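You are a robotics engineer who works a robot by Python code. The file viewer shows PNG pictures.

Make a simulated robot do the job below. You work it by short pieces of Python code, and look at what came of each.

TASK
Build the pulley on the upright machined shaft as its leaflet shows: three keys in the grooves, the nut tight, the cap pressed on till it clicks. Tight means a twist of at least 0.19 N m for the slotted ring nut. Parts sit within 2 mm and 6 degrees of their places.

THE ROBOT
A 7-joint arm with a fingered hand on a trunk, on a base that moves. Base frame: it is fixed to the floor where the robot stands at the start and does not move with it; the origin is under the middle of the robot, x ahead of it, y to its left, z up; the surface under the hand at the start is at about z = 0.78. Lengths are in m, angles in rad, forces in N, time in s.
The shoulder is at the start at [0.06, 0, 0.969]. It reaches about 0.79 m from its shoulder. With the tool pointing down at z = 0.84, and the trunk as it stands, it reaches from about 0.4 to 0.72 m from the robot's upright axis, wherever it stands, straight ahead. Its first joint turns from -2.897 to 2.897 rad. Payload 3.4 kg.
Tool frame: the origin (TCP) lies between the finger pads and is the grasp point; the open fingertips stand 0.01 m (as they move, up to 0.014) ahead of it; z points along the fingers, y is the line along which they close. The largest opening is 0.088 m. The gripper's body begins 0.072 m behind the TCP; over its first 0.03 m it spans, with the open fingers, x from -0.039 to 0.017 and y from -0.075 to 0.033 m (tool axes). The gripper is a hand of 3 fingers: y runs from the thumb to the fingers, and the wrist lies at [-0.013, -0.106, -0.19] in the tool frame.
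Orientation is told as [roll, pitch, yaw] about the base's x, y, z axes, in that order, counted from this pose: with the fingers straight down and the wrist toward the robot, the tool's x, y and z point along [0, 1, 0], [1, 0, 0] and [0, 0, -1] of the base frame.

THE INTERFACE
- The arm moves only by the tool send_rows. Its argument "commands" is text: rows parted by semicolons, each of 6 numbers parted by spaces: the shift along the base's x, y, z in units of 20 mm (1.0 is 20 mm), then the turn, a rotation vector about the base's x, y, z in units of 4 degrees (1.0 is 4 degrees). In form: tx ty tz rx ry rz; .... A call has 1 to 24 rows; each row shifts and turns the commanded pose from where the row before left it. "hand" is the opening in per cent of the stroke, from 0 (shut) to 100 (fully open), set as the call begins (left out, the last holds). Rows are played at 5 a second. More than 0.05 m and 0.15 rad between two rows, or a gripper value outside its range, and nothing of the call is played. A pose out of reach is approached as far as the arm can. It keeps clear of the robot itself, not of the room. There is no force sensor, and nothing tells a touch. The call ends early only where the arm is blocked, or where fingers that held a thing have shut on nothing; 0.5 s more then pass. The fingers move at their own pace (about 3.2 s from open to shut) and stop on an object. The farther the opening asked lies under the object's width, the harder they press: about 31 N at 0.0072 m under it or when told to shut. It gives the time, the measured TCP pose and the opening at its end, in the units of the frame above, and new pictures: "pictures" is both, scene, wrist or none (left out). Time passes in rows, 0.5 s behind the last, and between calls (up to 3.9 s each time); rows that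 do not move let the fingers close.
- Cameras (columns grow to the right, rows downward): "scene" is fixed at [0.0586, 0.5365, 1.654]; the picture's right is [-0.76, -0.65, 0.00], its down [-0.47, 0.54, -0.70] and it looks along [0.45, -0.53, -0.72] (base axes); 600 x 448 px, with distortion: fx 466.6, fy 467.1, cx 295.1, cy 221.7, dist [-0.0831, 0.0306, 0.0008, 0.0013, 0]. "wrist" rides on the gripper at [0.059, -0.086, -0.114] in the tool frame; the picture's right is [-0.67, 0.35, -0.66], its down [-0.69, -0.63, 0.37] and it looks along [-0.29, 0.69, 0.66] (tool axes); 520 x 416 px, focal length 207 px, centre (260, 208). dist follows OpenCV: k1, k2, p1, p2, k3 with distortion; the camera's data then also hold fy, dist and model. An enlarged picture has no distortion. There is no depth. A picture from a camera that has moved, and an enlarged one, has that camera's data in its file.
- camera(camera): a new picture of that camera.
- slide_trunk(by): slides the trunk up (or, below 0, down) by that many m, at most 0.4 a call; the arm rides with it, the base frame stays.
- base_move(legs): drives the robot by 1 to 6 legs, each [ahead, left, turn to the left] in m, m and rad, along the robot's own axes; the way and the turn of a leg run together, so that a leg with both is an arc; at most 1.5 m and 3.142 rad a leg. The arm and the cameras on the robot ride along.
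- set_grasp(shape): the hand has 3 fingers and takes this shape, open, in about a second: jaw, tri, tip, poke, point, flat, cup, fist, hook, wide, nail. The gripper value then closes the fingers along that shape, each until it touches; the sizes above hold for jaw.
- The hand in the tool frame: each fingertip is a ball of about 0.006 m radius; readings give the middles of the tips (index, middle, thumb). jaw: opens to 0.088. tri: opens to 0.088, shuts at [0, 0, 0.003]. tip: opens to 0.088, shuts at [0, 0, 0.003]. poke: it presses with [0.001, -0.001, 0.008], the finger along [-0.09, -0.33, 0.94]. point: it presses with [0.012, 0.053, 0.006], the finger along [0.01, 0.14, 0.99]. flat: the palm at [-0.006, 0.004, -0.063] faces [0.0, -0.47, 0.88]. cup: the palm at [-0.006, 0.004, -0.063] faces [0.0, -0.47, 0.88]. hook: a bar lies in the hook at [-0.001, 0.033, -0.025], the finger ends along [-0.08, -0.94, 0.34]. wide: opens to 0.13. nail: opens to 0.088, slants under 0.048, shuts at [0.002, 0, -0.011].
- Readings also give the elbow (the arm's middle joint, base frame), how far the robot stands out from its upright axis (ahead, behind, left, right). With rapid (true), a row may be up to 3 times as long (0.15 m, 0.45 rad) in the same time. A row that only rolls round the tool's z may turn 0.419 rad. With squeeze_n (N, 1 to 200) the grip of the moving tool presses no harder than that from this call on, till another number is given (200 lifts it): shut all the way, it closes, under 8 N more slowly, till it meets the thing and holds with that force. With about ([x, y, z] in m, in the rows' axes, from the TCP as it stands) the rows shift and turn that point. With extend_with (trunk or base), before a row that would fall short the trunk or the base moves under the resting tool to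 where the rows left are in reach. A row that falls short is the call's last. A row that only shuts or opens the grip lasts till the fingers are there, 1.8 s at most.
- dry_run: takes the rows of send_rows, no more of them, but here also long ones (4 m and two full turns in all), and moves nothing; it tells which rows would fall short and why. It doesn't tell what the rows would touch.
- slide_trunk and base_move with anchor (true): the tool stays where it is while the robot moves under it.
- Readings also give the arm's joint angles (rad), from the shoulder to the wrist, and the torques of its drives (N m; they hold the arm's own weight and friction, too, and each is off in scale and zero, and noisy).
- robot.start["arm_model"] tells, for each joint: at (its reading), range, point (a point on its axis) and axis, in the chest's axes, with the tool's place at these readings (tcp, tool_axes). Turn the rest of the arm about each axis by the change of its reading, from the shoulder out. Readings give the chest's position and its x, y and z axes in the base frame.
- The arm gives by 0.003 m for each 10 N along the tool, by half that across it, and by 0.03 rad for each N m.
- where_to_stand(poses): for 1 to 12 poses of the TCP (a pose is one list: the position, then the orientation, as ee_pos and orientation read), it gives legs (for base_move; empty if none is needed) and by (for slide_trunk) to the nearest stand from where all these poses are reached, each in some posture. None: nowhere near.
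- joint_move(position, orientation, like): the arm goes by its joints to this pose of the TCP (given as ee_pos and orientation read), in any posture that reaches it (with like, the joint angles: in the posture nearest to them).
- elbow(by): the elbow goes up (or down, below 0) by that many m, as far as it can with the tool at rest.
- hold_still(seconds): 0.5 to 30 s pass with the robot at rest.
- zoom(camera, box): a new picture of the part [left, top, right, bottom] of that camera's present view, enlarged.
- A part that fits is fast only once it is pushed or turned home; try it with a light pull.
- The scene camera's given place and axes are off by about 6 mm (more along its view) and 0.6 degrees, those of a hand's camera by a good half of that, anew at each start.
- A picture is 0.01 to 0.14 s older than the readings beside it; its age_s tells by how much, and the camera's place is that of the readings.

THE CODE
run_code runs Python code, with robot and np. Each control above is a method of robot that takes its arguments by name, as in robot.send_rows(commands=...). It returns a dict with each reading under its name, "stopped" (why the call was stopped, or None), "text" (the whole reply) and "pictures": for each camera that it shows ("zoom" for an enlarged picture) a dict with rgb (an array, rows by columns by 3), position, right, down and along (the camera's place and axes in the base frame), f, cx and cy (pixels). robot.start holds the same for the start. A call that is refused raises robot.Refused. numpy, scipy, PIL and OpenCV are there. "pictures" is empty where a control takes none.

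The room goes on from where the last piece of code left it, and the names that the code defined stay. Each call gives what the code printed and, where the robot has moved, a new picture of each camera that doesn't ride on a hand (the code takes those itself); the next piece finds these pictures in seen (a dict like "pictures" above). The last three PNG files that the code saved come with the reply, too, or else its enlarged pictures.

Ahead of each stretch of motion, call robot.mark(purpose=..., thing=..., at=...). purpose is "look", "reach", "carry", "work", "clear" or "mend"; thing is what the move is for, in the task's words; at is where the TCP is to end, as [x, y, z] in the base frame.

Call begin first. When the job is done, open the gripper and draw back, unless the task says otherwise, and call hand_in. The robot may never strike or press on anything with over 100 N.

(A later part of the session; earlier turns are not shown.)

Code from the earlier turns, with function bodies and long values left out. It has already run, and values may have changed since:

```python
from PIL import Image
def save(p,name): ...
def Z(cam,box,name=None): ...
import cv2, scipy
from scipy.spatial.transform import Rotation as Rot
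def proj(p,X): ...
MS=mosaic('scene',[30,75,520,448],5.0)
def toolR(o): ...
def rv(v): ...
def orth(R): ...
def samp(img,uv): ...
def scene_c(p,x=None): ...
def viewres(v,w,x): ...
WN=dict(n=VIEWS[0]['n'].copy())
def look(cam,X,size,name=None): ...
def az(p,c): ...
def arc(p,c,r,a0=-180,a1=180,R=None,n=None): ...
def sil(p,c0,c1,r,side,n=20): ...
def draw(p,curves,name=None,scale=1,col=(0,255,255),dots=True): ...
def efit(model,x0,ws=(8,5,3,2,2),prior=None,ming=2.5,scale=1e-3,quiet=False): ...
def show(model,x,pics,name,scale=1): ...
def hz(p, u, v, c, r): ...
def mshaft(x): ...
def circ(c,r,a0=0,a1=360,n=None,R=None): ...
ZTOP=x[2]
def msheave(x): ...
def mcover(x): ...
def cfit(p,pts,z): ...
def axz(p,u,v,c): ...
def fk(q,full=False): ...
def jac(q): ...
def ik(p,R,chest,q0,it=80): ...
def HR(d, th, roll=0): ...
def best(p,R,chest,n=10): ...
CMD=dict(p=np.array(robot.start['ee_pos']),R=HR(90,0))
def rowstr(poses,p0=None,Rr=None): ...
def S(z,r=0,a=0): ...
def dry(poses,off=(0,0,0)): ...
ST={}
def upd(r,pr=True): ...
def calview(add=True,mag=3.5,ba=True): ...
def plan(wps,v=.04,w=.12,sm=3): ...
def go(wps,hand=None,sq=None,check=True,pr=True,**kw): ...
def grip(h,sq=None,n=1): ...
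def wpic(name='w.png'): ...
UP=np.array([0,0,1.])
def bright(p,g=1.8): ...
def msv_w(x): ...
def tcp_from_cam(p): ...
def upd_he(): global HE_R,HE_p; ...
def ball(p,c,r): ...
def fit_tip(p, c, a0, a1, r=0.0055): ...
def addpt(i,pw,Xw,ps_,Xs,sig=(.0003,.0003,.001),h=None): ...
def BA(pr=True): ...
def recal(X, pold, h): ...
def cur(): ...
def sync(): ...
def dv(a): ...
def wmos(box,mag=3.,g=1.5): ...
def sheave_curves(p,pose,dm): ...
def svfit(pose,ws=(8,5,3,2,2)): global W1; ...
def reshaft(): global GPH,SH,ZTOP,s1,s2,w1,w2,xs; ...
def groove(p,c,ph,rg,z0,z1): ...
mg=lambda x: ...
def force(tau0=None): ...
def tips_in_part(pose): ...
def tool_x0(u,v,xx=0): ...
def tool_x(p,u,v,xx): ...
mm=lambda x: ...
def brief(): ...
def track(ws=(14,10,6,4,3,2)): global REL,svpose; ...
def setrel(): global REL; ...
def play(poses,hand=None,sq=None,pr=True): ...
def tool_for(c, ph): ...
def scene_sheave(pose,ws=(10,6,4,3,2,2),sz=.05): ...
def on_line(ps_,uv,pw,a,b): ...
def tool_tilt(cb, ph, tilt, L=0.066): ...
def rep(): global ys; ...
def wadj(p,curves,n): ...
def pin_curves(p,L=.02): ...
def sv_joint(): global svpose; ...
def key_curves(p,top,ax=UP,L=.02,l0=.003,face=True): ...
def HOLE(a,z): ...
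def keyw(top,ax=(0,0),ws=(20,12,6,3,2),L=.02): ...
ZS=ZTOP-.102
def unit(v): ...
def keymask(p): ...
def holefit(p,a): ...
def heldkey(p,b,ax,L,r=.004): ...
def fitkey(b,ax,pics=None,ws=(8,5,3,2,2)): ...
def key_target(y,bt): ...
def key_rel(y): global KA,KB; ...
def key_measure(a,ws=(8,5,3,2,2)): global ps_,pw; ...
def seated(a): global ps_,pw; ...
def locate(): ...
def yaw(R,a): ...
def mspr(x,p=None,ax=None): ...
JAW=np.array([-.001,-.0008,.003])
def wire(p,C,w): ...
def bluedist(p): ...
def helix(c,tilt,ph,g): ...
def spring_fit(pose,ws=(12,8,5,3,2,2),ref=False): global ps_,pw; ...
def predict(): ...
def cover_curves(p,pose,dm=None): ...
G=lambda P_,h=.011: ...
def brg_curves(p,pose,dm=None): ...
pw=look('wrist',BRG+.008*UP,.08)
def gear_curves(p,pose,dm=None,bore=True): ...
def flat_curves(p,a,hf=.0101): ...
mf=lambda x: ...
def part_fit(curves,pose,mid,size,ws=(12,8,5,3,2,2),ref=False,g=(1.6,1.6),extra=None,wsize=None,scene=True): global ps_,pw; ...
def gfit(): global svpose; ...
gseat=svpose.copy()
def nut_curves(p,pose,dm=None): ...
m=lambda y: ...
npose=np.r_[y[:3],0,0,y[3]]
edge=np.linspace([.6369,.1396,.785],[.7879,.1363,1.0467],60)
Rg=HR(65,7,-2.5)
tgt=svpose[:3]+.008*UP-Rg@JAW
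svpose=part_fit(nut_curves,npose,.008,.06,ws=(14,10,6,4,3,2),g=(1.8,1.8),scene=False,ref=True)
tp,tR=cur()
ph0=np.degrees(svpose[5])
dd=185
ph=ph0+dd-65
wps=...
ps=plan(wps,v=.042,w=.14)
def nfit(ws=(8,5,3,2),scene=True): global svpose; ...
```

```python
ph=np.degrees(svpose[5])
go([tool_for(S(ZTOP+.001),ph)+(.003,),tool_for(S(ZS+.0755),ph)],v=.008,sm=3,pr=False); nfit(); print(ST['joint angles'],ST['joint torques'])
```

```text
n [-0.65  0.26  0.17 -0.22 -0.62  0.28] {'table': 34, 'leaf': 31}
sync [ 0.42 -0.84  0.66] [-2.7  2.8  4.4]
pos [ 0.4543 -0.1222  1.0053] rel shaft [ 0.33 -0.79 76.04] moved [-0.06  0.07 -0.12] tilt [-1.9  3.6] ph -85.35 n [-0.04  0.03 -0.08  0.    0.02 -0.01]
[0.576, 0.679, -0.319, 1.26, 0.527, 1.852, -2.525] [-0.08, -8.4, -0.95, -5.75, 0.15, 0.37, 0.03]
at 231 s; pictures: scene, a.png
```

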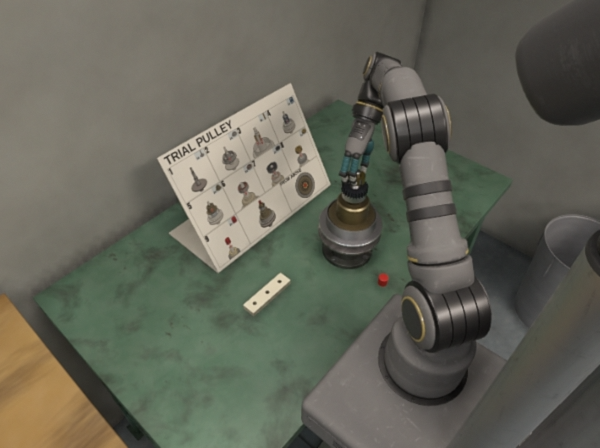

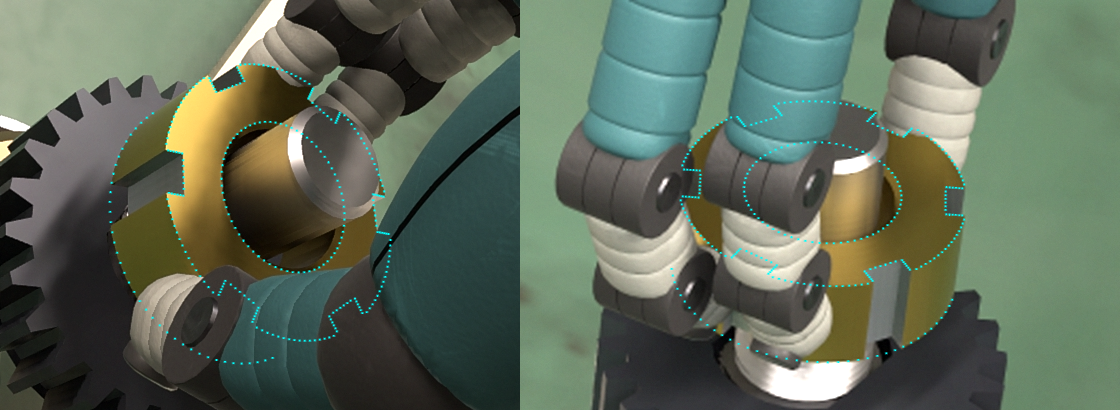

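```python
TAU0=np.array(ST['joint torques']); ph=np.degrees(svpose[5])
play([tool_for(S(ZS+h*1e-3)+[0.0001,-.0002,0],ph) for h in(75,73.5,72,70.5,69)],pr=False); brief(); nfit()
for h0 in(66,63):
    if svpose[2]<ZS+(h0+4.2)*1e-3:
        play([tool_for(S(ZS+h*1e-3),ph) for h in(h0+1.5,h0)],pr=False); brief(); nfit()
```

```text
232.7 w 0.0287 tips [[5.8, 20.2, 3.2], [-8.9, 21.2, 3.2], [0.1, -23.1, 2.1]] F [-0.2  1.4 -2.1]
n [ 0.29  0.27 -0.19  2.05  0.1  -0.73] {'table': 35, 'leaf': 29}
sync [-0.66  0.44 -0.19] [ 3.8 -3.7 -0.5]
pos [ 0.4537 -0.1212  0.9981] rel shaft [-0.3   0.19 68.85] moved [ 0.23 -0.08  0.03] tilt [0.6 0.8] ph -85.21 n [ 0.1   0.06 -0.01  0.02 -0.01 -0.01]
233.2 w 0.0288 tips [[5.8, 20.2, 3.2], [-8.9, 21.2, 3.2], [1.5, -22.8, 2.0]] F [ 0.2 -0.2 -4. ]
n [ 0.33  0.5  -0.21  1.53  0.41 -1.13] {'table': 33, 'leaf': 29}
sync [-0.27  0.23  2.41] [0.2 0.7 2.8]
pos [ 0.4537 -0.1211  0.9981] rel shaft [-0.31  0.24 68.86] moved [-0.03 -0.    0.45] tilt [-1.6  1.4] ph -85.32 n [ 0.09  0.08 -0.04  0.02 -0.01 -0.02]
at 233 s; pictures: scene, a.png
```

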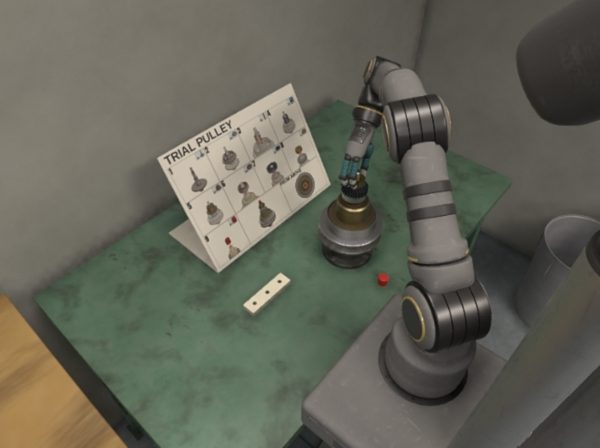

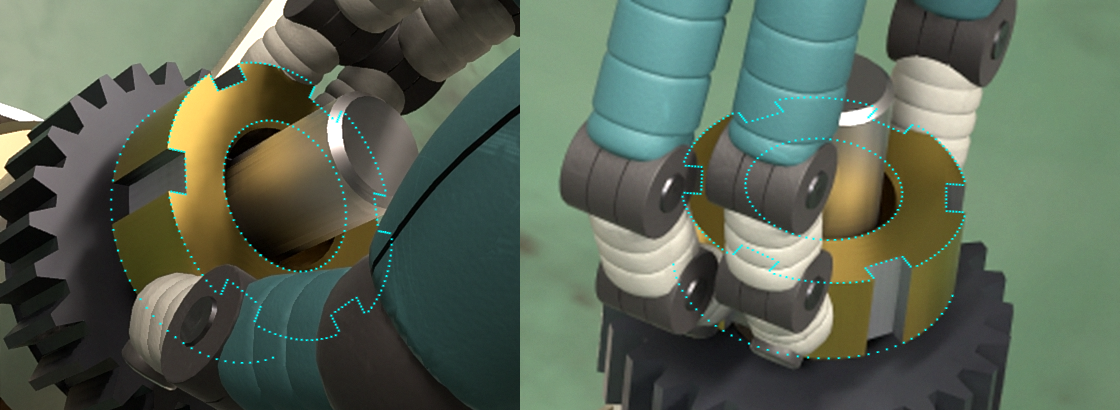

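```python
CMD['p']=CMD['p']-np.array([-.27,.23,2.41])*1e-3; CMD['R']=rv(-np.array([.2,.7,2.8])*1e-3)@CMD['R']
robot.mark(purpose='work',thing='slotted ring nut',at=tool_for(S(ZS+.062),ph)[0].tolist())
def nmeas(ws=(10,8,5,3,2),scene=True,pose=None):
    global svpose
    WN['n']=np.zeros(6); calview(add=False); tp,tR=cur()
    svpose=part_fit(nut_curves,predict() if pose is None else pose,.008,.06,ws=ws,ref=True,g=(1.4,1.7),scene=scene)
    print('tcp-cmd',((tp-CMD['p'])*1e3).round(2),(Rot.from_matrix(tR@CMD['R'].T).as_rotvec()*1e3).round(1),'slip deg',round(np.degrees(svpose[5]-predict()[5]),2),'hand d',round(np.degrees(np.arctan2(tR[1,0],tR[0,0])),1),'q',ST['joint angles'],'tau',ST['joint torques'])
def turn(ph_a,ph_b,h_a,h_b,step=8.3,hand=None,sq=None):
    n=int(np.ceil(abs(ph_b-ph_a)/step)); s=np.r_[0,np.arange(1,n+1)/n,1]; s=(s[1:]+s[:-1])/2
    ps=[tool_for(S(ZS+(h_a+(h_b-h_a)*t)*1e-3),ph_a+(ph_b-ph_a)*t) for t in s]
    st=int(np.ceil(len(ps)/24)); t=robot.dry_run(commands=rowstr(ps[::-1][::st][::-1]))['text']
    if not t.startswith('every row'): raise RuntimeError(t)
    play(ps,hand=hand,sq=sq,pr=False)
ph=np.degrees(svpose[5]); PH0=ph
turn(ph,ph-99,66.6,66.3); ph-=99; nmeas()
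```

```text
n [-0.06  0.35 -0.35  0.11  0.39  1.28] {'table': 38, 'leaf': 92}
pos [ 0.4537 -0.1211  0.9977] rel shaft [-0.29  0.22 68.43] moved [-0.08  0.46  0.06] tilt [2.3 0.8] ph 176.55 n [ 0.02  0.09 -0.07  0.02  0.    0.02]
tcp-cmd [-0.24 -0.22  2.07] [-0.8 -0.7 11.2] slip deg 0.23 hand d 86.5 q [0.456, 0.058, -0.457, 2.149, 0.949, 0.719, -1.48] tau [0.32, -3.88, -0.71, -4.96, 0.09, -0.47, 0.0]
at 236 s; pictures: scene, a.png
```

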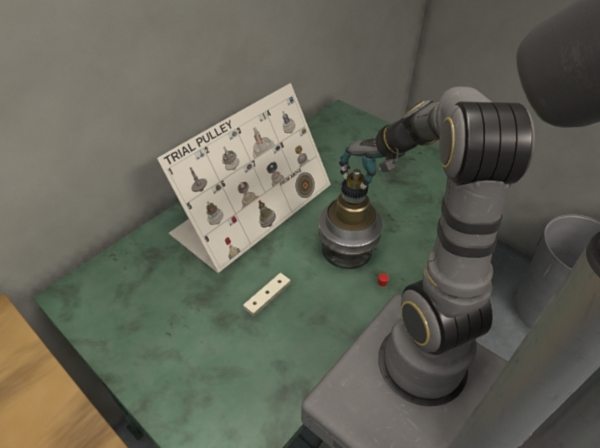

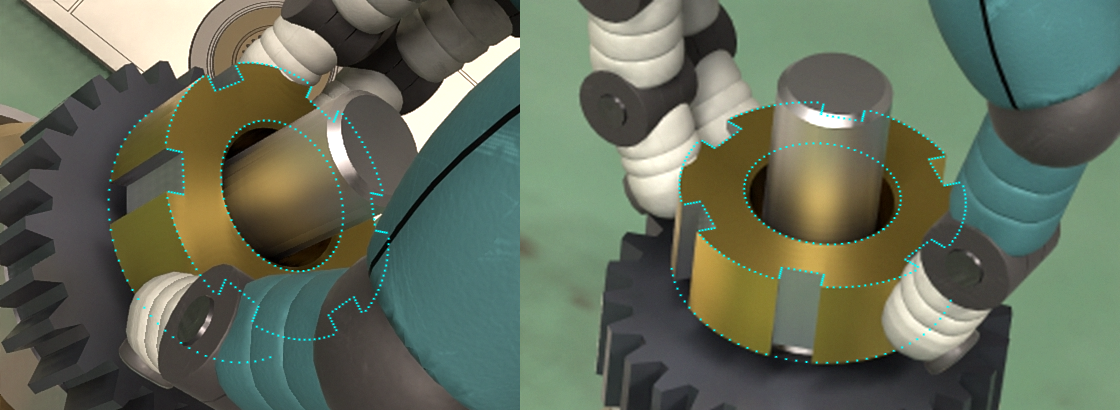

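```python
turn(ph,ph-198,66.6,66.2); ph-=198; nmeas(); wpic()
```

```text
n [-0.91  0.54  0.24  0.65  0.42  2.77] {'table': 48, 'leaf': 0}
pos [ 0.4538 -0.1213  0.9967] rel shaft [-0.23  0.08 67.51] moved [ 0.66  0.5  -0.19] tilt [1.8 0.7] ph -19.89 n [ 0.1   0.05  0.03  0.03 -0.02 -0.02]
tcp-cmd [-0.93 -0.42  1.49] [-2.2 -6.1  9.5] slip deg 1.89 hand d -111.6 q [0.489, 0.695, -0.079, 1.234, -0.129, 1.883, 2.99] tau [-0.3, -7.03, -0.31, -5.29, 0.11, 0.12, 0.0]
at 242 s; pictures: scene, a.png, w.png
```

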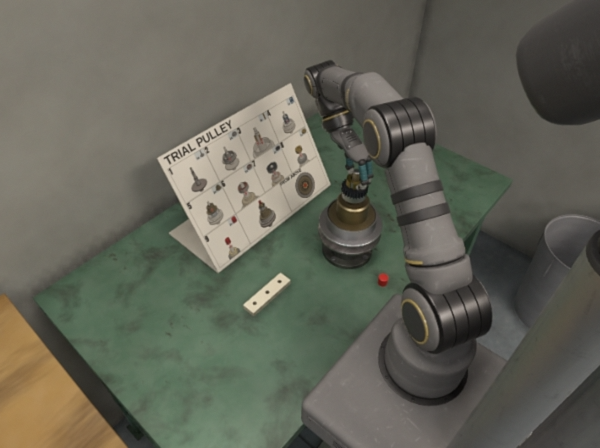

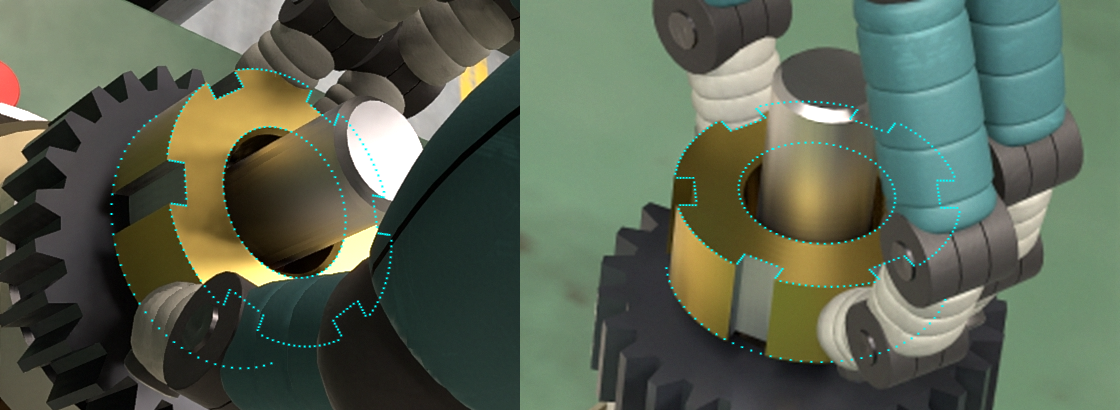

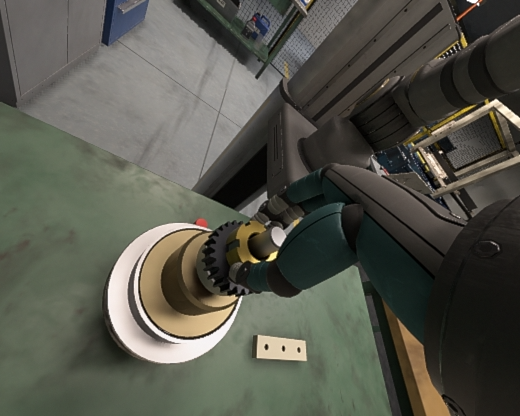

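```python
NLOG=[(0,68.86),(294.6,67.51)]
AXS=np.array([-.00027,.00017,0]); NJ=np.array([-.0008,-.0006,.0028])
def ntool(d,h):
    R=HR(d,0); return S(ZS+(h+8)*1e-3)+AXS-R@NJ,R
def rewind(d0,d1,h):
    robot.mark(purpose='reach',thing='slotted ring nut',at=ntool(d1,h)[0].tolist())
    p1=ntool(d1,h)[0]
    play([(CMD['p'],CMD['R']),(CMD['p'],CMD['R']),((CMD['p']+p1)/2,Rot.from_matrix([CMD['R'],HR(d0,0)]).mean().as_matrix()),(p1,HR(d0+3,0))],hand=62,pr=False)
    s=np.r_[0,np.arange(1,23)/22,1,1]; s=np.convolve(np.r_[0,s],np.ones(3)/3,'valid')
    ps=[(p1,HR(d0+3+(d1-d0-3)*t,0)) for t in s]
    t=robot.dry_run(commands=rowstr(ps))['text']
    if not t.startswith('every row'): raise RuntimeError(t)
    try: play(ps,pr=False)
    except robot.Refused as e:
        print('refused',e); n=int(np.ceil((d1-d0)/8.5)); play([(p1,HR(d0+3+(d1-d0-3)*(i+1)/n,0)) for i in range(n)],pr=False)
nlast=svpose.copy()
rewind(-112,180,67.5)
nmeas(pose=nlast); print(ST['grip_width'],ST['time'])
```

```text
n [-1.15  1.45 -0.22  0.71 -0.09 -3.17] {'table': 44, 'leaf': 31}
pos [ 0.4538 -0.1214  0.9966] rel shaft [-0.19  0.   67.41] moved [ 0.05 -0.08 -0.09] tilt [-1.   2.8] ph -20.08 n [-0.15  0.01 -0.12  0.    0.05  0.02]
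tcp-cmd [ 0.97 -0.89 -0.18] [-4.9 -1.6 -0.1] slip deg 70.02 hand d 180.0 q [0.518, 0.606, -0.412, 1.403, 0.606, 1.721, -2.571] tau [-0.23, -7.34, -0.8, -6.0, 0.13, 0.37, 0.02]
0.0554 250.2
at 250 s; pictures: scene, a.png
```

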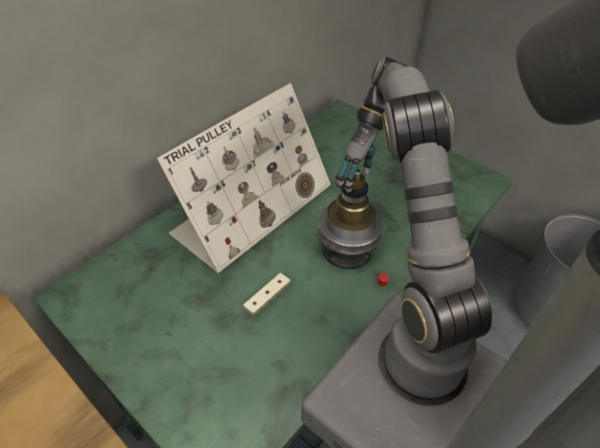

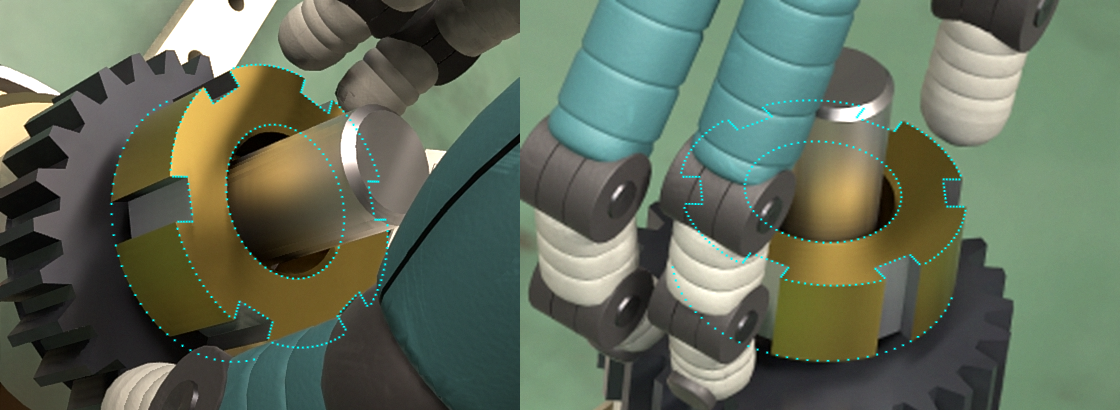

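```python
CMD['p']=CMD['p']+[0,-.0005,0]
def regrip(d,h,sq=24):
    global svpose
    robot.mark(purpose='work',thing='slotted ring nut',at=ntool(d,h-1.3)[0].tolist())
    play([ntool(d,h)]*4,hand=0,sq=sq,pr=False); nmeas(pose=svpose); setrel(); print('w',ST['grip_width'],np.array(tips_in_part(svpose)).tolist())
def stroke(d0,d1,h0,h1,step=8.4):
    n=int(np.ceil(abs(d1-d0)/step)); s=np.r_[0,np.arange(1,n+1)/n,1]; s=(s[1:]+s[:-1])/2
    ps=[ntool(d0+(d1-d0)*t,h0+(h1-h0)*t) for t in s]
    t=robot.dry_run(commands=rowstr(ps))['text']
    if not t.startswith('every row'): raise RuntimeError(t)
    a0=svpose[5]; play(ps,pr=False); nmeas()
    da=(d0-d1)+((np.degrees(a0-svpose[5])-(d0-d1)+30)%60-30); NLOG.append((round(NLOG[-1][0]+da,1),round((svpose[2]-ZS)*1e3,2))); print('turned',da,NLOG[-1]); setrel()
regrip(180,67.4); stroke(180,36,67.2,66.5); stroke(36,-108,66.5,65.9)
```

```text
n [-1.04  1.43 -0.22  0.67  0.18  0.3 ] {'table': 46, 'leaf': 32}
pos [ 0.4538 -0.1213  0.9967] rel shaft [-0.19  0.09 67.51] moved [-0.01  0.09  0.09] tilt [-0.6  0.6] ph -20.06 n [-0.08  0.05 -0.1   0.    0.03  0.02]
tcp-cmd [ 0.55 -0.3   0.16] [-5.1 -0.8  4. ] slip deg 69.81 hand d -179.8 q [0.517, 0.602, -0.412, 1.407, 0.606, 1.719, -2.571] tau [0.05, -8.41, -0.99, -6.37, 0.32, 0.46, 0.04]
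w 0.0299 [[23.6, 124.0, 7.7], [23.7, 86.0, 7.4], [23.0, -74.0, 9.2]]
n [-0.67 -0.32 -0.25 -0.22 -0.56  1.62] {'table': 18, 'leaf': 44}
pos [ 0.4537 -0.1211  0.9962] rel shaft [-0.29  0.23 66.99] moved [ 0.27 -0.11 -0.06] tilt [3.1 1.6] ph -166.16 n [-0.13 -0.06 -0.06 -0.01  0.03 -0.02]
tcp-cmd [-0.73  0.08  0.51] [2.8 0.7 9.1] slip deg -2.39 hand d 36.5 q [0.508, -0.077, -0.065, 2.269, -0.593, 0.401, 0.852] tau [0.1, -4.07, 0.29, -7.01, -0.09, -0.15, 0.12]
turned 146.10401188707027 (np.float64(440.7), np.float64(66.99))
n [-0.12  1.17 -0.63  0.62  0.09  2.91] {'table': 43, 'leaf': 0}
pos [ 0.4539 -0.1214  0.9954] rel shaft [-0.14 -0.05 66.17] moved [ 0.92  0.67 -0.1 ] tilt [ 2.1 -0. ] ph 52.89 n [ 0.28  0.2  -0.06  0.03 -0.05 -0.07]
tcp-cmd [-0.14 -0.32  0.34] [-5.5 -3.9 11. ] slip deg 2.95 hand d -107.4 q [0.459, 0.649, -0.136, 1.288, -0.091, 1.826, 2.868] tau [0.31, -8.24, -0.59, -5.66, -0.1, 1.03, 0.11]
turned 140.94901569596846 (np.float64(581.6), np.float64(66.17))
at 261 s; pictures: scene, a.png
```

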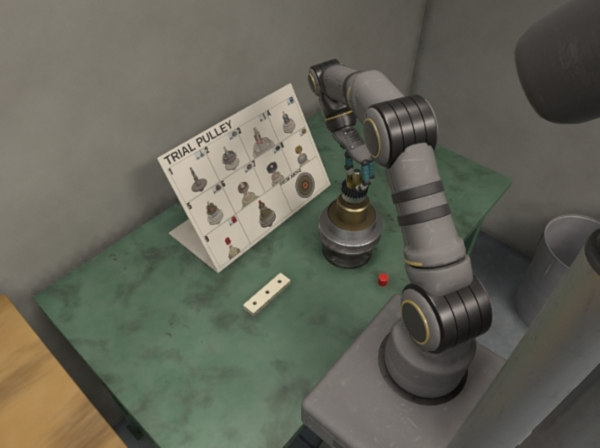

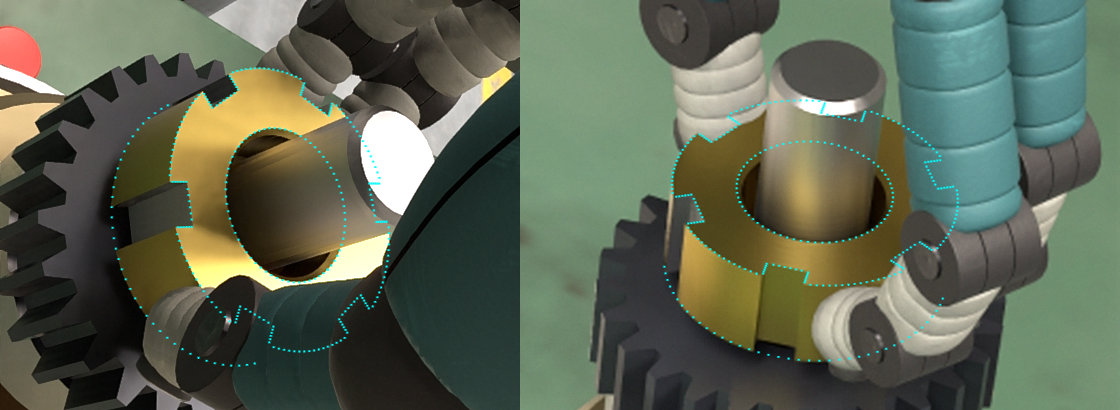

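```python
import io, contextlib
def quiet(f,*a,keep=('turned','tcp-cmd','refused'),**kw):
    b=io.StringIO()
    try:
        with contextlib.redirect_stdout(b): f(*a,**kw)
    finally: print('\n'.join(l[:110] for l in b.getvalue().split('\n') if l.startswith(keep)))
for cyc in range(2):
    h=NLOG[-1][1]
    quiet(rewind,-108,180,h); quiet(regrip,180,h)
    quiet(stroke,180,36,h-.2,h-.9)
    if NLOG[-1][0]-NLOG[-2][0]<135 or NLOG[-2][1]-NLOG[-1][1]<.35: break
    quiet(stroke,36,-108,h-.9,h-1.55)
    if NLOG[-1][0]-NLOG[-2][0]<135 or NLOG[-2][1]-NLOG[-1][1]<.45: break
print(np.array(NLOG).tolist())
```

```text
tcp-cmd [-0.22  0.52  1.46] [-5.6 -1.7  1. ] slip deg 72.29 hand d -179.9 q [0.463, 0.614, -0.49, 1.414, 0.641
tcp-cmd [-0.1  -0.26  1.89] [ 4.6 -0.8  7.6] slip deg -0.57 hand d 36.4 q [0.449, -0.077, -0.124, 2.267, -0.60
turned 144.19816712466928 (np.float64(725.8), np.float64(65.84))
[[0.0, 68.86], [294.6, 67.51], [440.7, 66.99], [581.6, 66.17], [725.8, 65.84]]
at 275 s; pictures: scene, a.png
```

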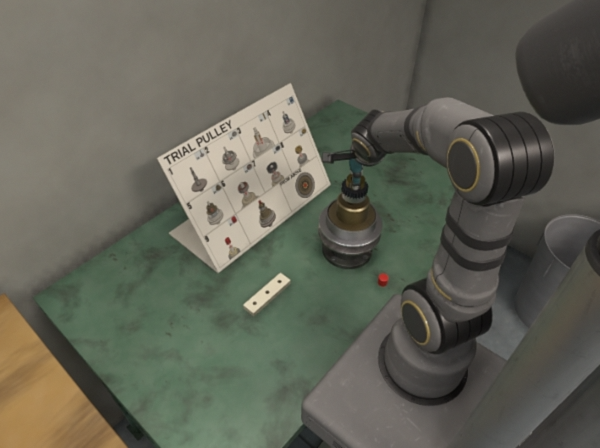

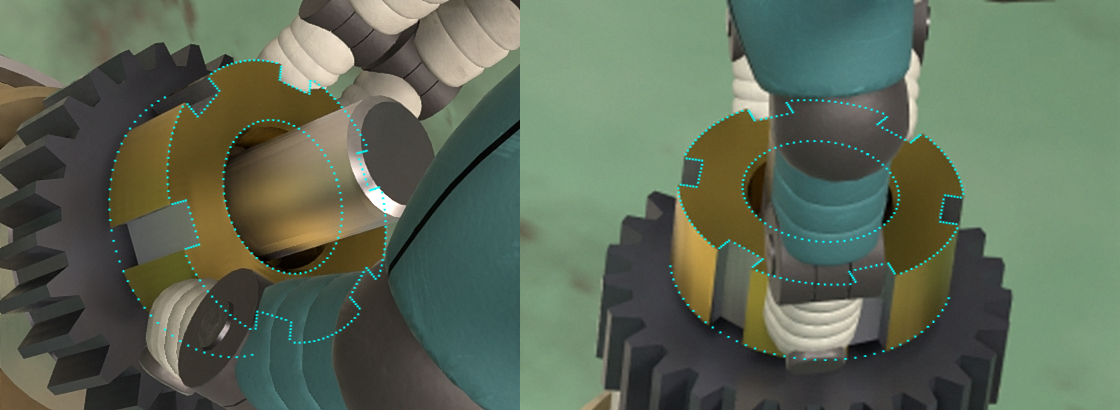

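```python
hh=lambda: 68.86-NLOG[-1][0]/240
h=hh(); quiet(stroke,36,-112,h-.5,h-.9)
for cyc in range(2):
    h=hh()
    quiet(rewind,-112,190,h); quiet(regrip,190,h)
    quiet(stroke,190,40,h-.1,h-.75)
    if NLOG[-1][0]-NLOG[-2][0]<142 or abs(NLOG[-1][1]-hh())>.4: break
    quiet(stroke,40,-112,h-.75,h-1.4)
    if NLOG[-1][0]-NLOG[-2][0]<142 or abs(NLOG[-1][1]-hh())>.45: break
print(np.array(NLOG).tolist(),hh(),np.degrees(np.arctan2(CMD['R'][1,0],CMD['R'][0,0])))
```

```text
tcp-cmd [-0.82 -0.13  1.38] [-4.8  0.3  5.8] slip deg 0.63 hand d -111.7 q [0.435, 0.667, -0.197, 1.269, -0.02
turned 147.47573524851055 (np.float64(873.3), np.float64(65.16))

tcp-cmd [0.66 2.19 1.91] [-2.7 -1.   4.9] slip deg 57.84 hand d -169.7 q [0.401, 0.674, -0.555, 1.346, 0.611, 
tcp-cmd [-0.62 -2.11  2.37] [-0.  -3.   9.4] slip deg -0.97 hand d 40.5 q [0.365, -0.084, -0.234, 2.276, -0.52
turned 150.71637124269085 (np.float64(1024.0), np.float64(64.55))
tcp-cmd [-1.11  1.82  2.39] [-3.7 -0.7 12. ] slip deg 1.91 hand d -111.3 q [0.393, 0.668, -0.258, 1.276, -0.00
turned 149.94010659692486 (np.float64(1173.9), np.float64(63.87))

tcp-cmd [0.55 1.31 3.72] [-5.6 -4.7  0. ] slip deg 58.77 hand d -170.0 q [0.422, 0.66, -0.524, 1.349, 0.597, 1
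tcp-cmd [-0.9  -0.91  3.99] [ 4.6 -1.   2.3] slip deg 0.54 hand d 40.1 q [0.398, -0.084, -0.195, 2.272, -0.518
turned 149.3238524692673 (np.float64(1323.2), np.float64(63.24))
tcp-cmd [-1.6   3.97  9.37] [ 2.1 -2.   9.8] slip deg 2.87 hand d -111.4 q [0.412, 0.661, -0.229, 1.264, -0.01
turned 148.7023117696466 (np.float64(1471.9), np.float64(68.73))
[[0.0, 68.86], [294.6, 67.51], [440.7, 66.99], [581.6, 66.17], [725.8, 65.84], [873.3, 65.16], [1024.0, 64.55], [1173.9, 63.87], [1323.2, 63.24], [1471.9, 68.73]] 62.72708333333333 -112.0
at 317 s; pictures: scene, a.png
```

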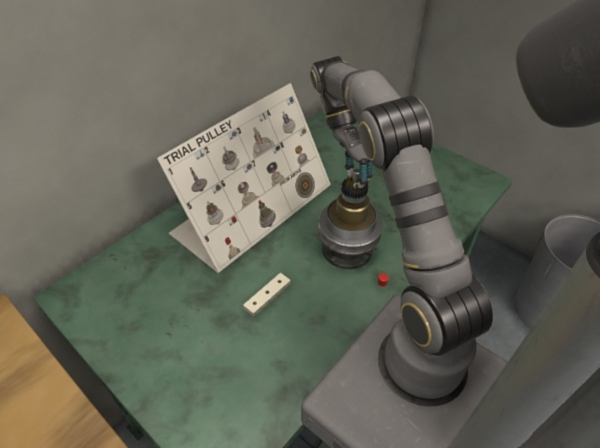

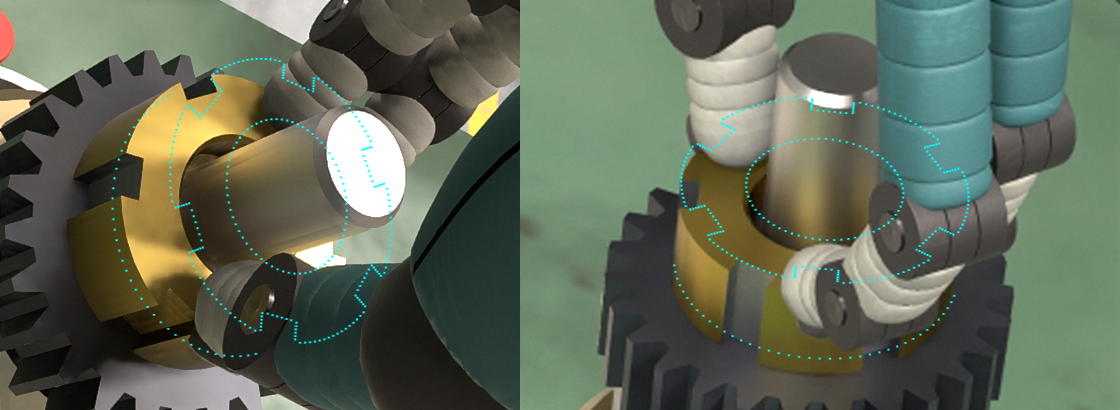

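```python
NLOG.pop(); print(ST['text'])
robot.mark(purpose='mend',thing='slotted ring nut',at=ntool(180,63)[0].tolist())
grip(62)
def nut_scan(h):
    global svpose
    WN['n']=np.zeros(6); calview(add=False); p=bright(look('wrist',S(ZS+h*1e-3+.008),.06),1.4); G_=cv2.GaussianBlur(p['rgb'].astype(np.float32),(0,0),1.5)
    gm=np.sqrt(sum(cv2.Sobel(G_,cv2.CV_32F,a,1-a)**2 for a in(0,1)).sum(2)).clip(0,120)
    sc=[(np.mean([samp(gm,proj(p,C)).mean() for q,C in nut_curves(p,np.r_[S(ZS+z*1e-3)+AXS,0,0,np.radians(a)])]),a,z) for a in np.arange(0,60,1.5) for z in h+np.arange(-1,1.1,.5)]
    _,a,z=max(sc); svpose=part_fit(nut_curves,np.r_[S(ZS+z*1e-3)+AXS,0,0,np.radians(a)],.008,.06,ws=(5,3,2),ref=True,g=(1.4,1.7))
nut_scan(62.9); sync()
```

```text
time: 317.0
ee_pos: [0.4522, -0.1185, 1.013]
orientation: [-0.001, 0.0, 2.762]
grip_width: 0.0208
shape: jaw
fingertips: [[0.0045, 0.0154, 0.0031], [-0.0092, 0.0162, 0.0029], [-0.002, -0.0177, 0.0026]]
joint angles: [0.412, 0.661, -0.229, 1.264, -0.01, 1.861, 2.885]
joint torques: [0.88, -5.11, -1.09, -4.11, -0.15, -1.1, 0.06]
elbow: [0.3059, 0.0279, 1.2745]
joints allow a turn about the tool's z of: [0.524, -2.618]
trunk travel left (down, up): [-0.561, 0.029]
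robot x, y, heading: [0.0808, 0.1096, 0.007]
stands out: [0.534, 0.264, 0.275, 0.344]
chest position: [0.0791, 0.1104, 1.0883]
chest axes: [[1.0, 0.0064, 0.0008], [-0.0064, 1.0, -0.0009], [-0.0008, 0.0009, 1.0]]
t 318.4 stop None ee [0.4529, -0.1212, 1.0074] d_mm [0.  0.5 4.8] d_mrad [ 0.9 -0.4  4.4] w 0.0529 
 q [0.414, 0.668, -0.229, 1.267, -0.01, 1.85, 2.887] tau [-0.15, -8.26, -0.69, -5.68, -0.16, 0.33, 0.02] 
 tips [[0.0055, 0.0326, 0.0029], [-0.0087, 0.0342, 0.0023], [-0.0001, -0.0336, 0.0024]] chest [0.0808, 0.1095, 1.088]
n [-1.7   1.24  0.47  1.53  1.74 -0.53] {'table': 57, 'leaf': 0}
pos [ 0.4537 -0.1212  0.992 ] rel shaft [-0.29  0.14 62.79] moved [-0.02 -0.03 -0.11] tilt [2.  1.6] ph 34.65 n [-0.14  0.09 -0.18 -0.    0.01  0.01]
sync [-0.3   2.15  4.9 ] [ 1.7 -0.4  4.5]
at 318 s; pictures: scene, a.png
```

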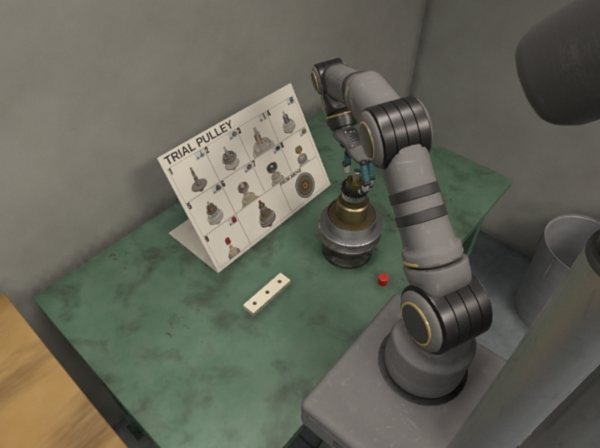

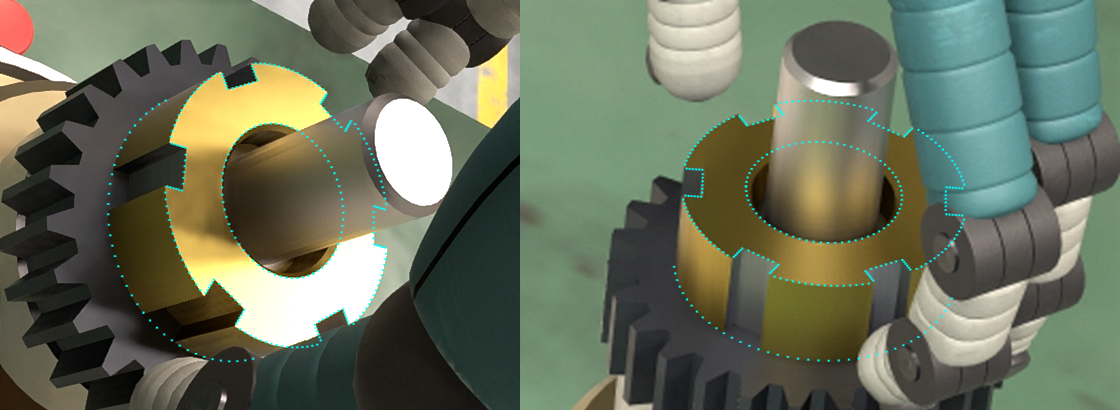

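```python
NLOG.append((1440.,62.79)); h=62.8
robot.mark(purpose='reach',thing='slotted ring nut',at=ntool(190,h)[0].tolist())
p1=CMD['p'].copy(); Rc=CMD['R'].copy(); z_=Rc[:,2]
s=np.r_[0,np.arange(1,23)/22,1,1]; s=np.convolve(np.r_[0,s],np.ones(3)/3,'valid')
play([(p1,rv(UP*np.radians(302*t))@Rc) for t in s],pr=False)
locate()
robot.mark(purpose='work',thing='slotted ring nut',at=ntool(-60,61.8)[0].tolist())
go([ntool(190,h-.2)],v=.003,sm=1,hand=52,check=False,pr=False); locate()
play([ntool(190,h-.2)]*5,hand=0,sq=200,pr=False); nmeas(pose=svpose); setrel(); print('w',ST['grip_width'],np.array(tips_in_part(svpose)).tolist())
```

```text
n [-0.73  1.22 -0.16  2.07  0.5  -2.18] {'table': 27, 'leaf': 35}
sync [ 0.63 -0.48 -0.23] [-2.7  0.8 -1.8]
n [-0.95  1.01  0.06 -0.04 -0.11 -0.34] {'table': 29, 'leaf': 36}
sync [ 0.31 -0.01  0.32] [-2.6 -1.   6.3]
n [ 0.11  0.15 -0.34  1.7   0.69 -1.39] {'table': 34, 'leaf': 36}
pos [ 0.4538 -0.1212  0.992 ] rel shaft [-0.23  0.14 62.73] moved [ 0.06 -0.   -0.06] tilt [-0.4  2. ] ph 34.62 n [ 0.12  0.05  0.01  0.01 -0.01 -0.02]
tcp-cmd [-0.16 -0.44 -0.36] [-2.4 -1.1 -0.7] slip deg 211.09 hand d -170.0 q [0.428, 0.674, -0.52, 1.349, 0.597, 1.798, -2.73] tau [-0.41, -8.45, -1.24, -5.47, 0.25, 0.37, 0.07]
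w 0.0271 [[22.6, 80.0, 7.2], [22.2, 44.0, 7.2], [22.8, -115.0, 7.6]]
at 326 s; pictures: scene, a.png
```

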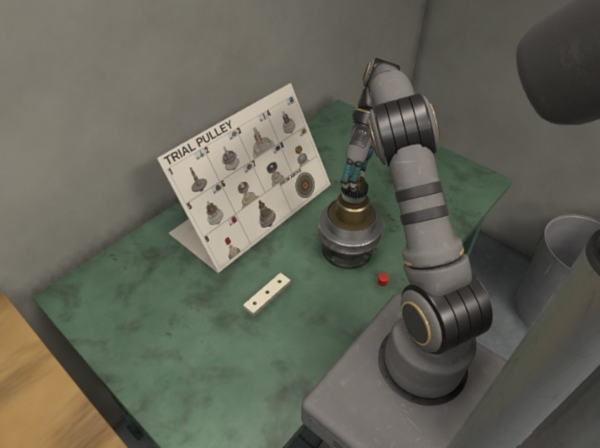

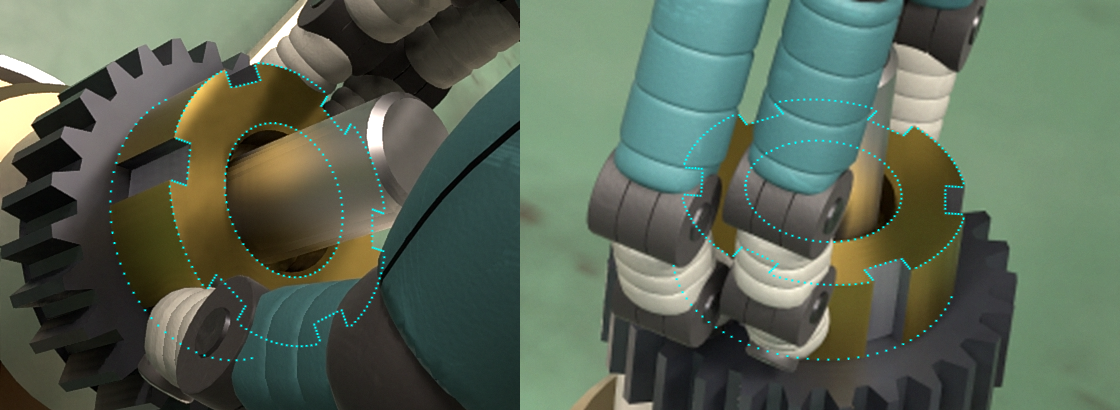

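```python
stroke(190,10,62.6,61.9); print(np.array(tips_in_part(svpose)).tolist(),ST['fingertips'])
```

```text
['stopped in row 9: the held thing left the tool; the commanded pose is now the measured one']
Traceback (most recent call last):
  File "code118", line 2, in <module>
    stroke(190,10,62.6,61.9); print(np.array(tips_in_part(svpose)).tolist(),ST['fingertips'])
    ~~~~~~^^^^^^^^^^^^^^^^^^
  File "code113", line 12, in stroke
    a0=svpose[5]; play(ps,pr=False); nmeas()
                  ~~~~^^^^^^^^^^^^^
  File "code40", line 17, in play
    if r['stopped']: raise RuntimeError('stopped: '+str(r['stopped']))
                     ^^^^^^^^^^^^^^^^^^^^^^^^^^^^^^^^^^^^^^^^^^^^^^^^^
RuntimeError: stopped: stopped in row 9: the held thing left the tool; the commanded pose is now the measured one
at 329 s; pictures: scene
```

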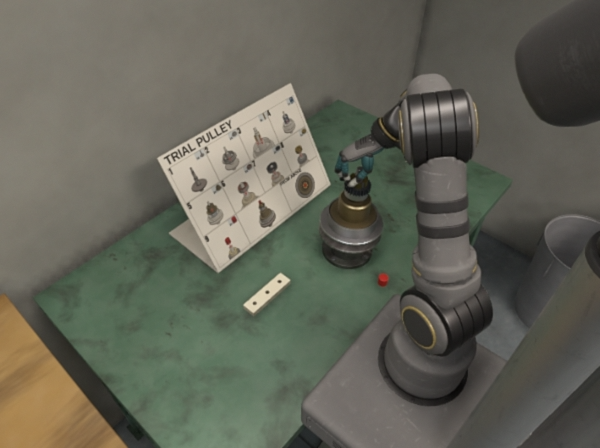

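```python
CMD.update(p=np.array(ST['ee_pos']),R=toolR(ST['orientation'])); upd(dict(ST))
nut_scan(62.7); sync(); print(np.array(tips_in_part(svpose)).tolist(), np.degrees(np.arctan2(CMD['R'][1,0],CMD['R'][0,0])),(CMD['p']-S(ZS))*1e3)
c=bright(look('scene',S(ZS+.06),.09),1.8); save(c,'b.png')
y=efit(lambda y:gear_curves(c,y,bore=False)+gear_curves(pw,y,bore=False),gseat,ws=(5,3,2),scale=np.r_[[1e-3]*3,.02,.02,.02],quiet=True); print('gear',(y[:3]-S(ZS))*1e3,y[3:5],np.degrees(y[5]))
```

```text
t 329.1 stop stopped in row 9: the held thing left the tool; the commanded pose is now the measured one ee [0.4551, -0.113, 1.003] d_mm [0. 0. 0.] d_mrad [0. 0. 0.] w 0.0082 
 q [0.293, 0.333, -0.7, 1.874, 0.939, 1.236, -2.021] tau [2.18, -4.97, -3.65, -6.88, -0.45, -1.58, -0.24] 
 tips [[0.003, 0.0075, 0.0041], [-0.0092, 0.0102, 0.0034], [0.0093, 0.0011, -0.0034]] chest [0.0798, 0.1103, 1.0883]
n [ 0.68 -0.86 -0.59  1.52 -1.54 -1.9 ] {'table': 103, 'leaf': 48}
pos [ 0.454  -0.1207  0.9929] rel shaft [-0.03  0.68 63.68] moved [ 0.24  0.51 -0.02] tilt [26.2 -8.5] ph 48.58 n [-0.03  0.02 -0.04  0.    0.01  0.  ]
sync [0.32 1.   0.53] [-0.9  2.  -2.2]
[[16.8, 21.0, 6.2], [16.9, -22.0, 6.9], [17.4, 51.0, 13.7]] 126.03367106708266 [ 1.4311  9.365  74.3003]
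gear [ 0.4746  0.2027 47.255 ] [-0.004   0.0004] -1.3224042618157106
at 329 s; pictures: a.png, b.png
```

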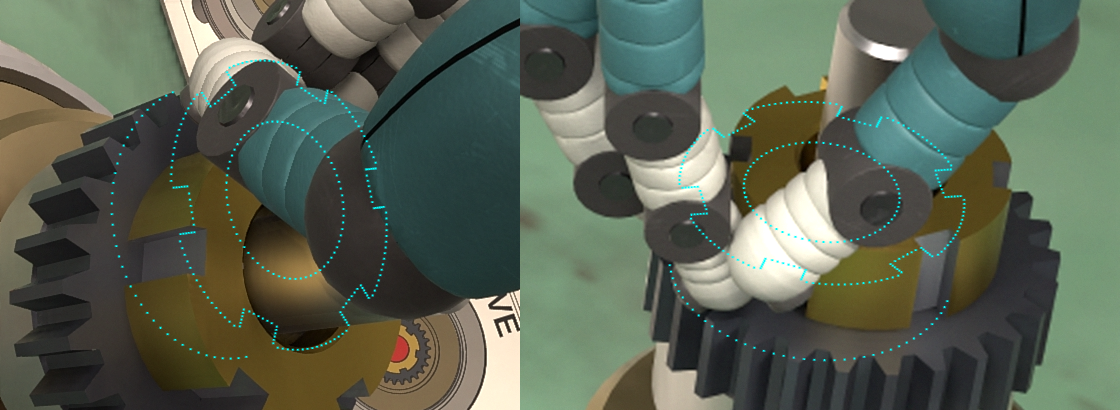

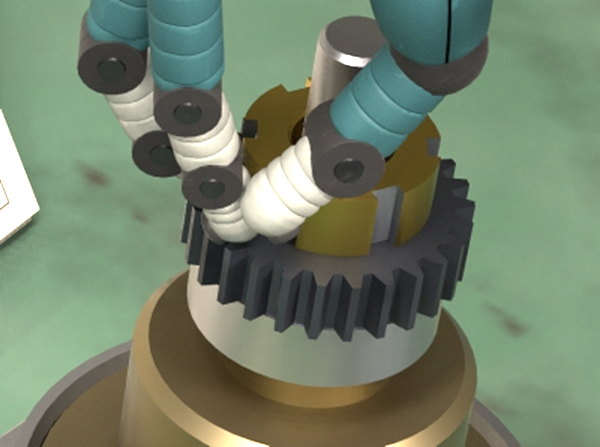

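```python
c=bright(look('scene',S(.88),.26),1.6); save(c,'a.png')
cb=bright(look('scene',S(.79,.03,120),.09),2.2)
MSc=scene_c(MS)
def reproj(src,dst):
    H,W=dst['rgb'].shape[:2]; u,v=np.meshgrid(np.arange(W)+.5,np.arange(H)+.5); return samp(src['rgb'],np.dstack([(u-dst['cx'])/dst['f']*src['f']+src['cx'],(v-dst['cy'])/dst['f']*src['f']+src['cy']]))
Image.fromarray(np.hstack([cb['rgb'],reproj(bright(MSc,2.2),cb)])).save('b.png')
```

```text
at 329 s; pictures: a.png, b.png
```

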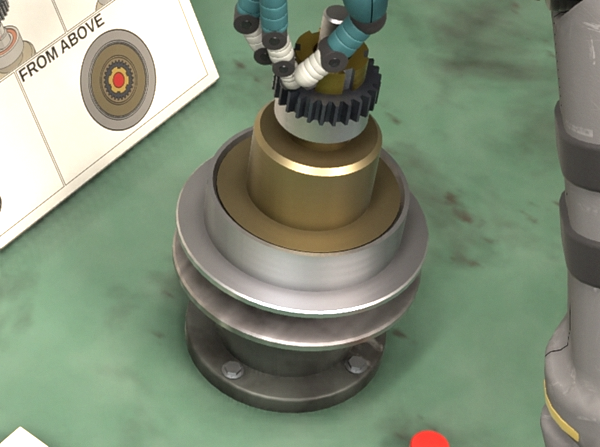

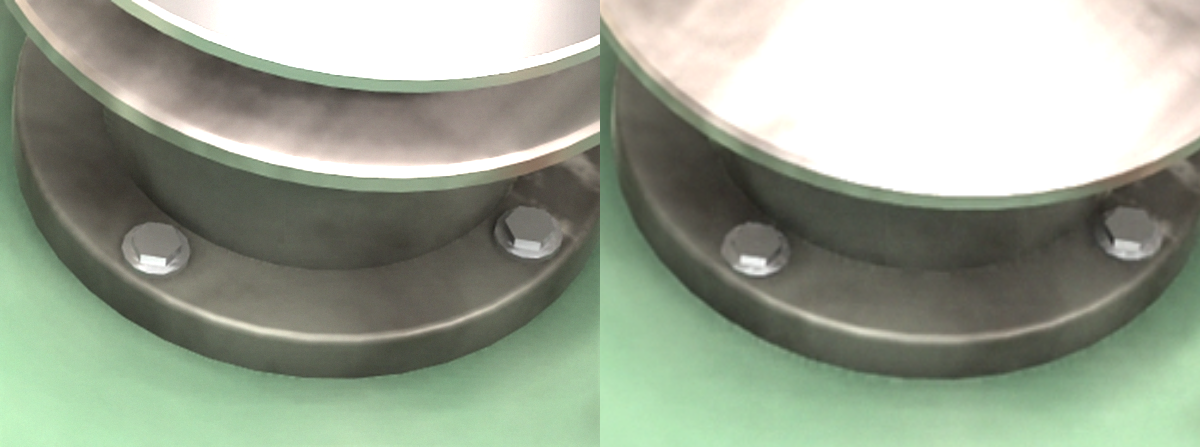

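```python
robot.mark(purpose='mend',thing='slotted ring nut',at=ntool(126,63)[0].tolist())
p0=CMD['p'].copy(); p1,R1=ntool(126,64)
play([(p0+(p1-p0)*t,CMD['R'] if t<.5 else R1) for t in(0,0,0,0,.15,.35,.6,.85,1,1)],hand=66)
nut_scan(62.6); sync()
c=bright(look('scene',S(ZS+.07),.08),1.6)
y=efit(lambda y:gear_curves(c,y,bore=False)+gear_curves(pw,y,bore=False),gseat,ws=(5,3,2),scale=np.r_[[1e-3]*3,.02,.02,.02],quiet=True); print('gear',(y[:3]-S(ZS))*1e3,y[3:5],np.degrees(y[5]))
draw(c,[C for q,C in pin_curves(c)+gear_curves(c,y,bore=False)],'b.png')
```

```text
t 332.1 stop None ee [0.4526, -0.1244, 1.0032] d_mm [-1.1 -4.2 -0.8] d_mrad [-4.6  2.9 -1.3] w 0.0596 
 q [0.314, 0.353, -0.703, 1.85, 0.935, 1.243, -2.037] tau [0.21, -5.56, -1.16, -6.04, 0.32, 0.19, 0.03] 
 tips [[0.0043, 0.0349, 0.0043], [-0.01, 0.0353, 0.0043], [0.0004, -0.0366, 0.0036]] chest [0.0787, 0.1095, 1.088]
n [-0.85  1.07 -0.1   0.32  0.31  0.19] {'table': 93, 'leaf': 44}
pos [ 0.4538 -0.1211  0.9921] rel shaft [-0.23  0.23 62.85] moved [ 0.04  0.06 -0.25] tilt [1.6 2. ] ph 33.59 n [ 0.03  0.01  0.    0.02 -0.02 -0.01]
sync [-0.69 -4.25 -1.22] [-2.9  1.6 -2. ]
gear [-0.2387  0.1397 47.9238] [-0.0002  0.0007] -1.96388199980088
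at 332 s; pictures: scene, a.png, b.png
```

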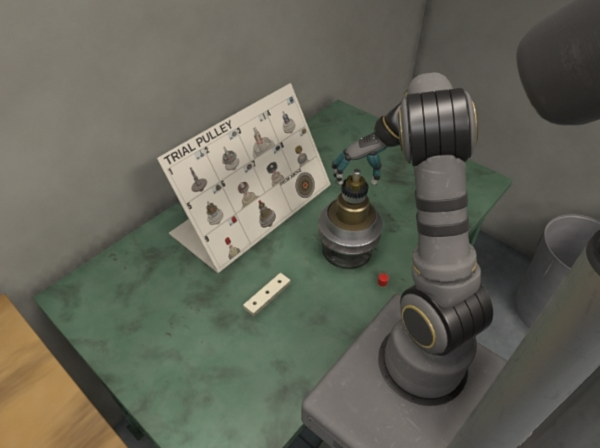

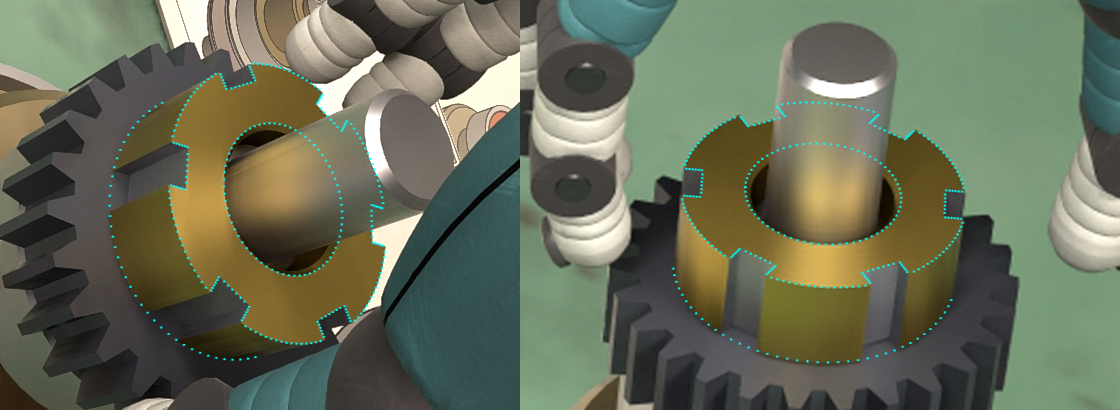

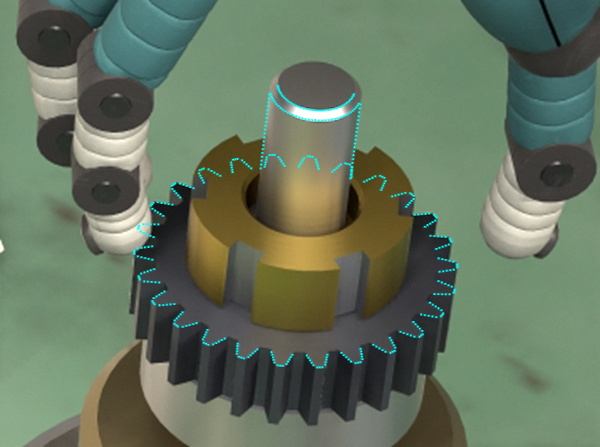

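```python
h=62.85; D0=124
robot.mark(purpose='work',thing='slotted ring nut',at=ntool(D0-20,h)[0].tolist())
go([ntool(D0,h-.3)],v=.0025,sm=1,hand=54,check=False,pr=False); locate()
play([ntool(D0,h-.3)]*5,hand=0,sq=200,pr=False)
def taus(n):
    T=[ST['joint torques']]
    for i in range(n): upd(robot.hold_still(seconds=.5),False); T.append(ST['joint torques'])
    return np.array(T)
TB=taus(3); print(TB.mean(0),TB.std(0,ddof=1))
nmeas(pose=svpose); setrel(); print('w',ST['grip_width'],np.array(tips_in_part(svpose)).tolist(),ST['fingertips'])
QB=np.array(ST['joint angles']); WB=Z('wrist',[215,175,325,305]); nbase=svpose.copy()
r=robot.dry_run(commands='0 0 0 0 0 0'); print(r.keys())
```

```text
n [ 0.73  0.12  0.86 -0.75 -0.33 -0.33] {'table': 89, 'leaf': 46}
sync [-0.68  0.23 -0.14] [-2.8  1.1  0.6]
[ 0.175  -5.975  -1.385  -7.7     0.8625 -0.6175 -0.0175] [0.0947 0.1725 0.0265 0.0638 0.0645 0.0957 0.0222]
n [ 0.07 -0.14  0.3   0.15 -1.75  0.65] {'table': 95, 'leaf': 46}
pos [ 0.4538 -0.1212  0.992 ] rel shaft [-0.18  0.17 62.79] moved [ 0.05 -0.06 -0.06] tilt [2.7 2.4] ph 33.54 n [-0.02  0.01 -0.05  0.02  0.01 -0.01]
tcp-cmd [-0.8   1.84 -0.52] [ 3.4 -3.6  5. ] slip deg 64.59 hand d 124.3 q [0.298, 0.328, -0.703, 1.885, 0.942, 1.211, -2.018] tau [0.23, -6.23, -1.39, -7.66, 0.92, -0.75, -0.05]
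w 0.0251 [[22.0, 14.0, 7.0], [22.6, -19.0, 8.2], [22.0, -186.0, 6.6]] [[0.002, 0.0206, 0.0031], [-0.0105, 0.0204, 0.0019], [-0.0004, -0.0228, 0.0033]]
dict_keys(['stopped', 'text', 'every row is in reach', 'fingertips at the last pose, as now bent (base frame)', 'pictures'])
at 336 s; pictures: scene, a.png
```

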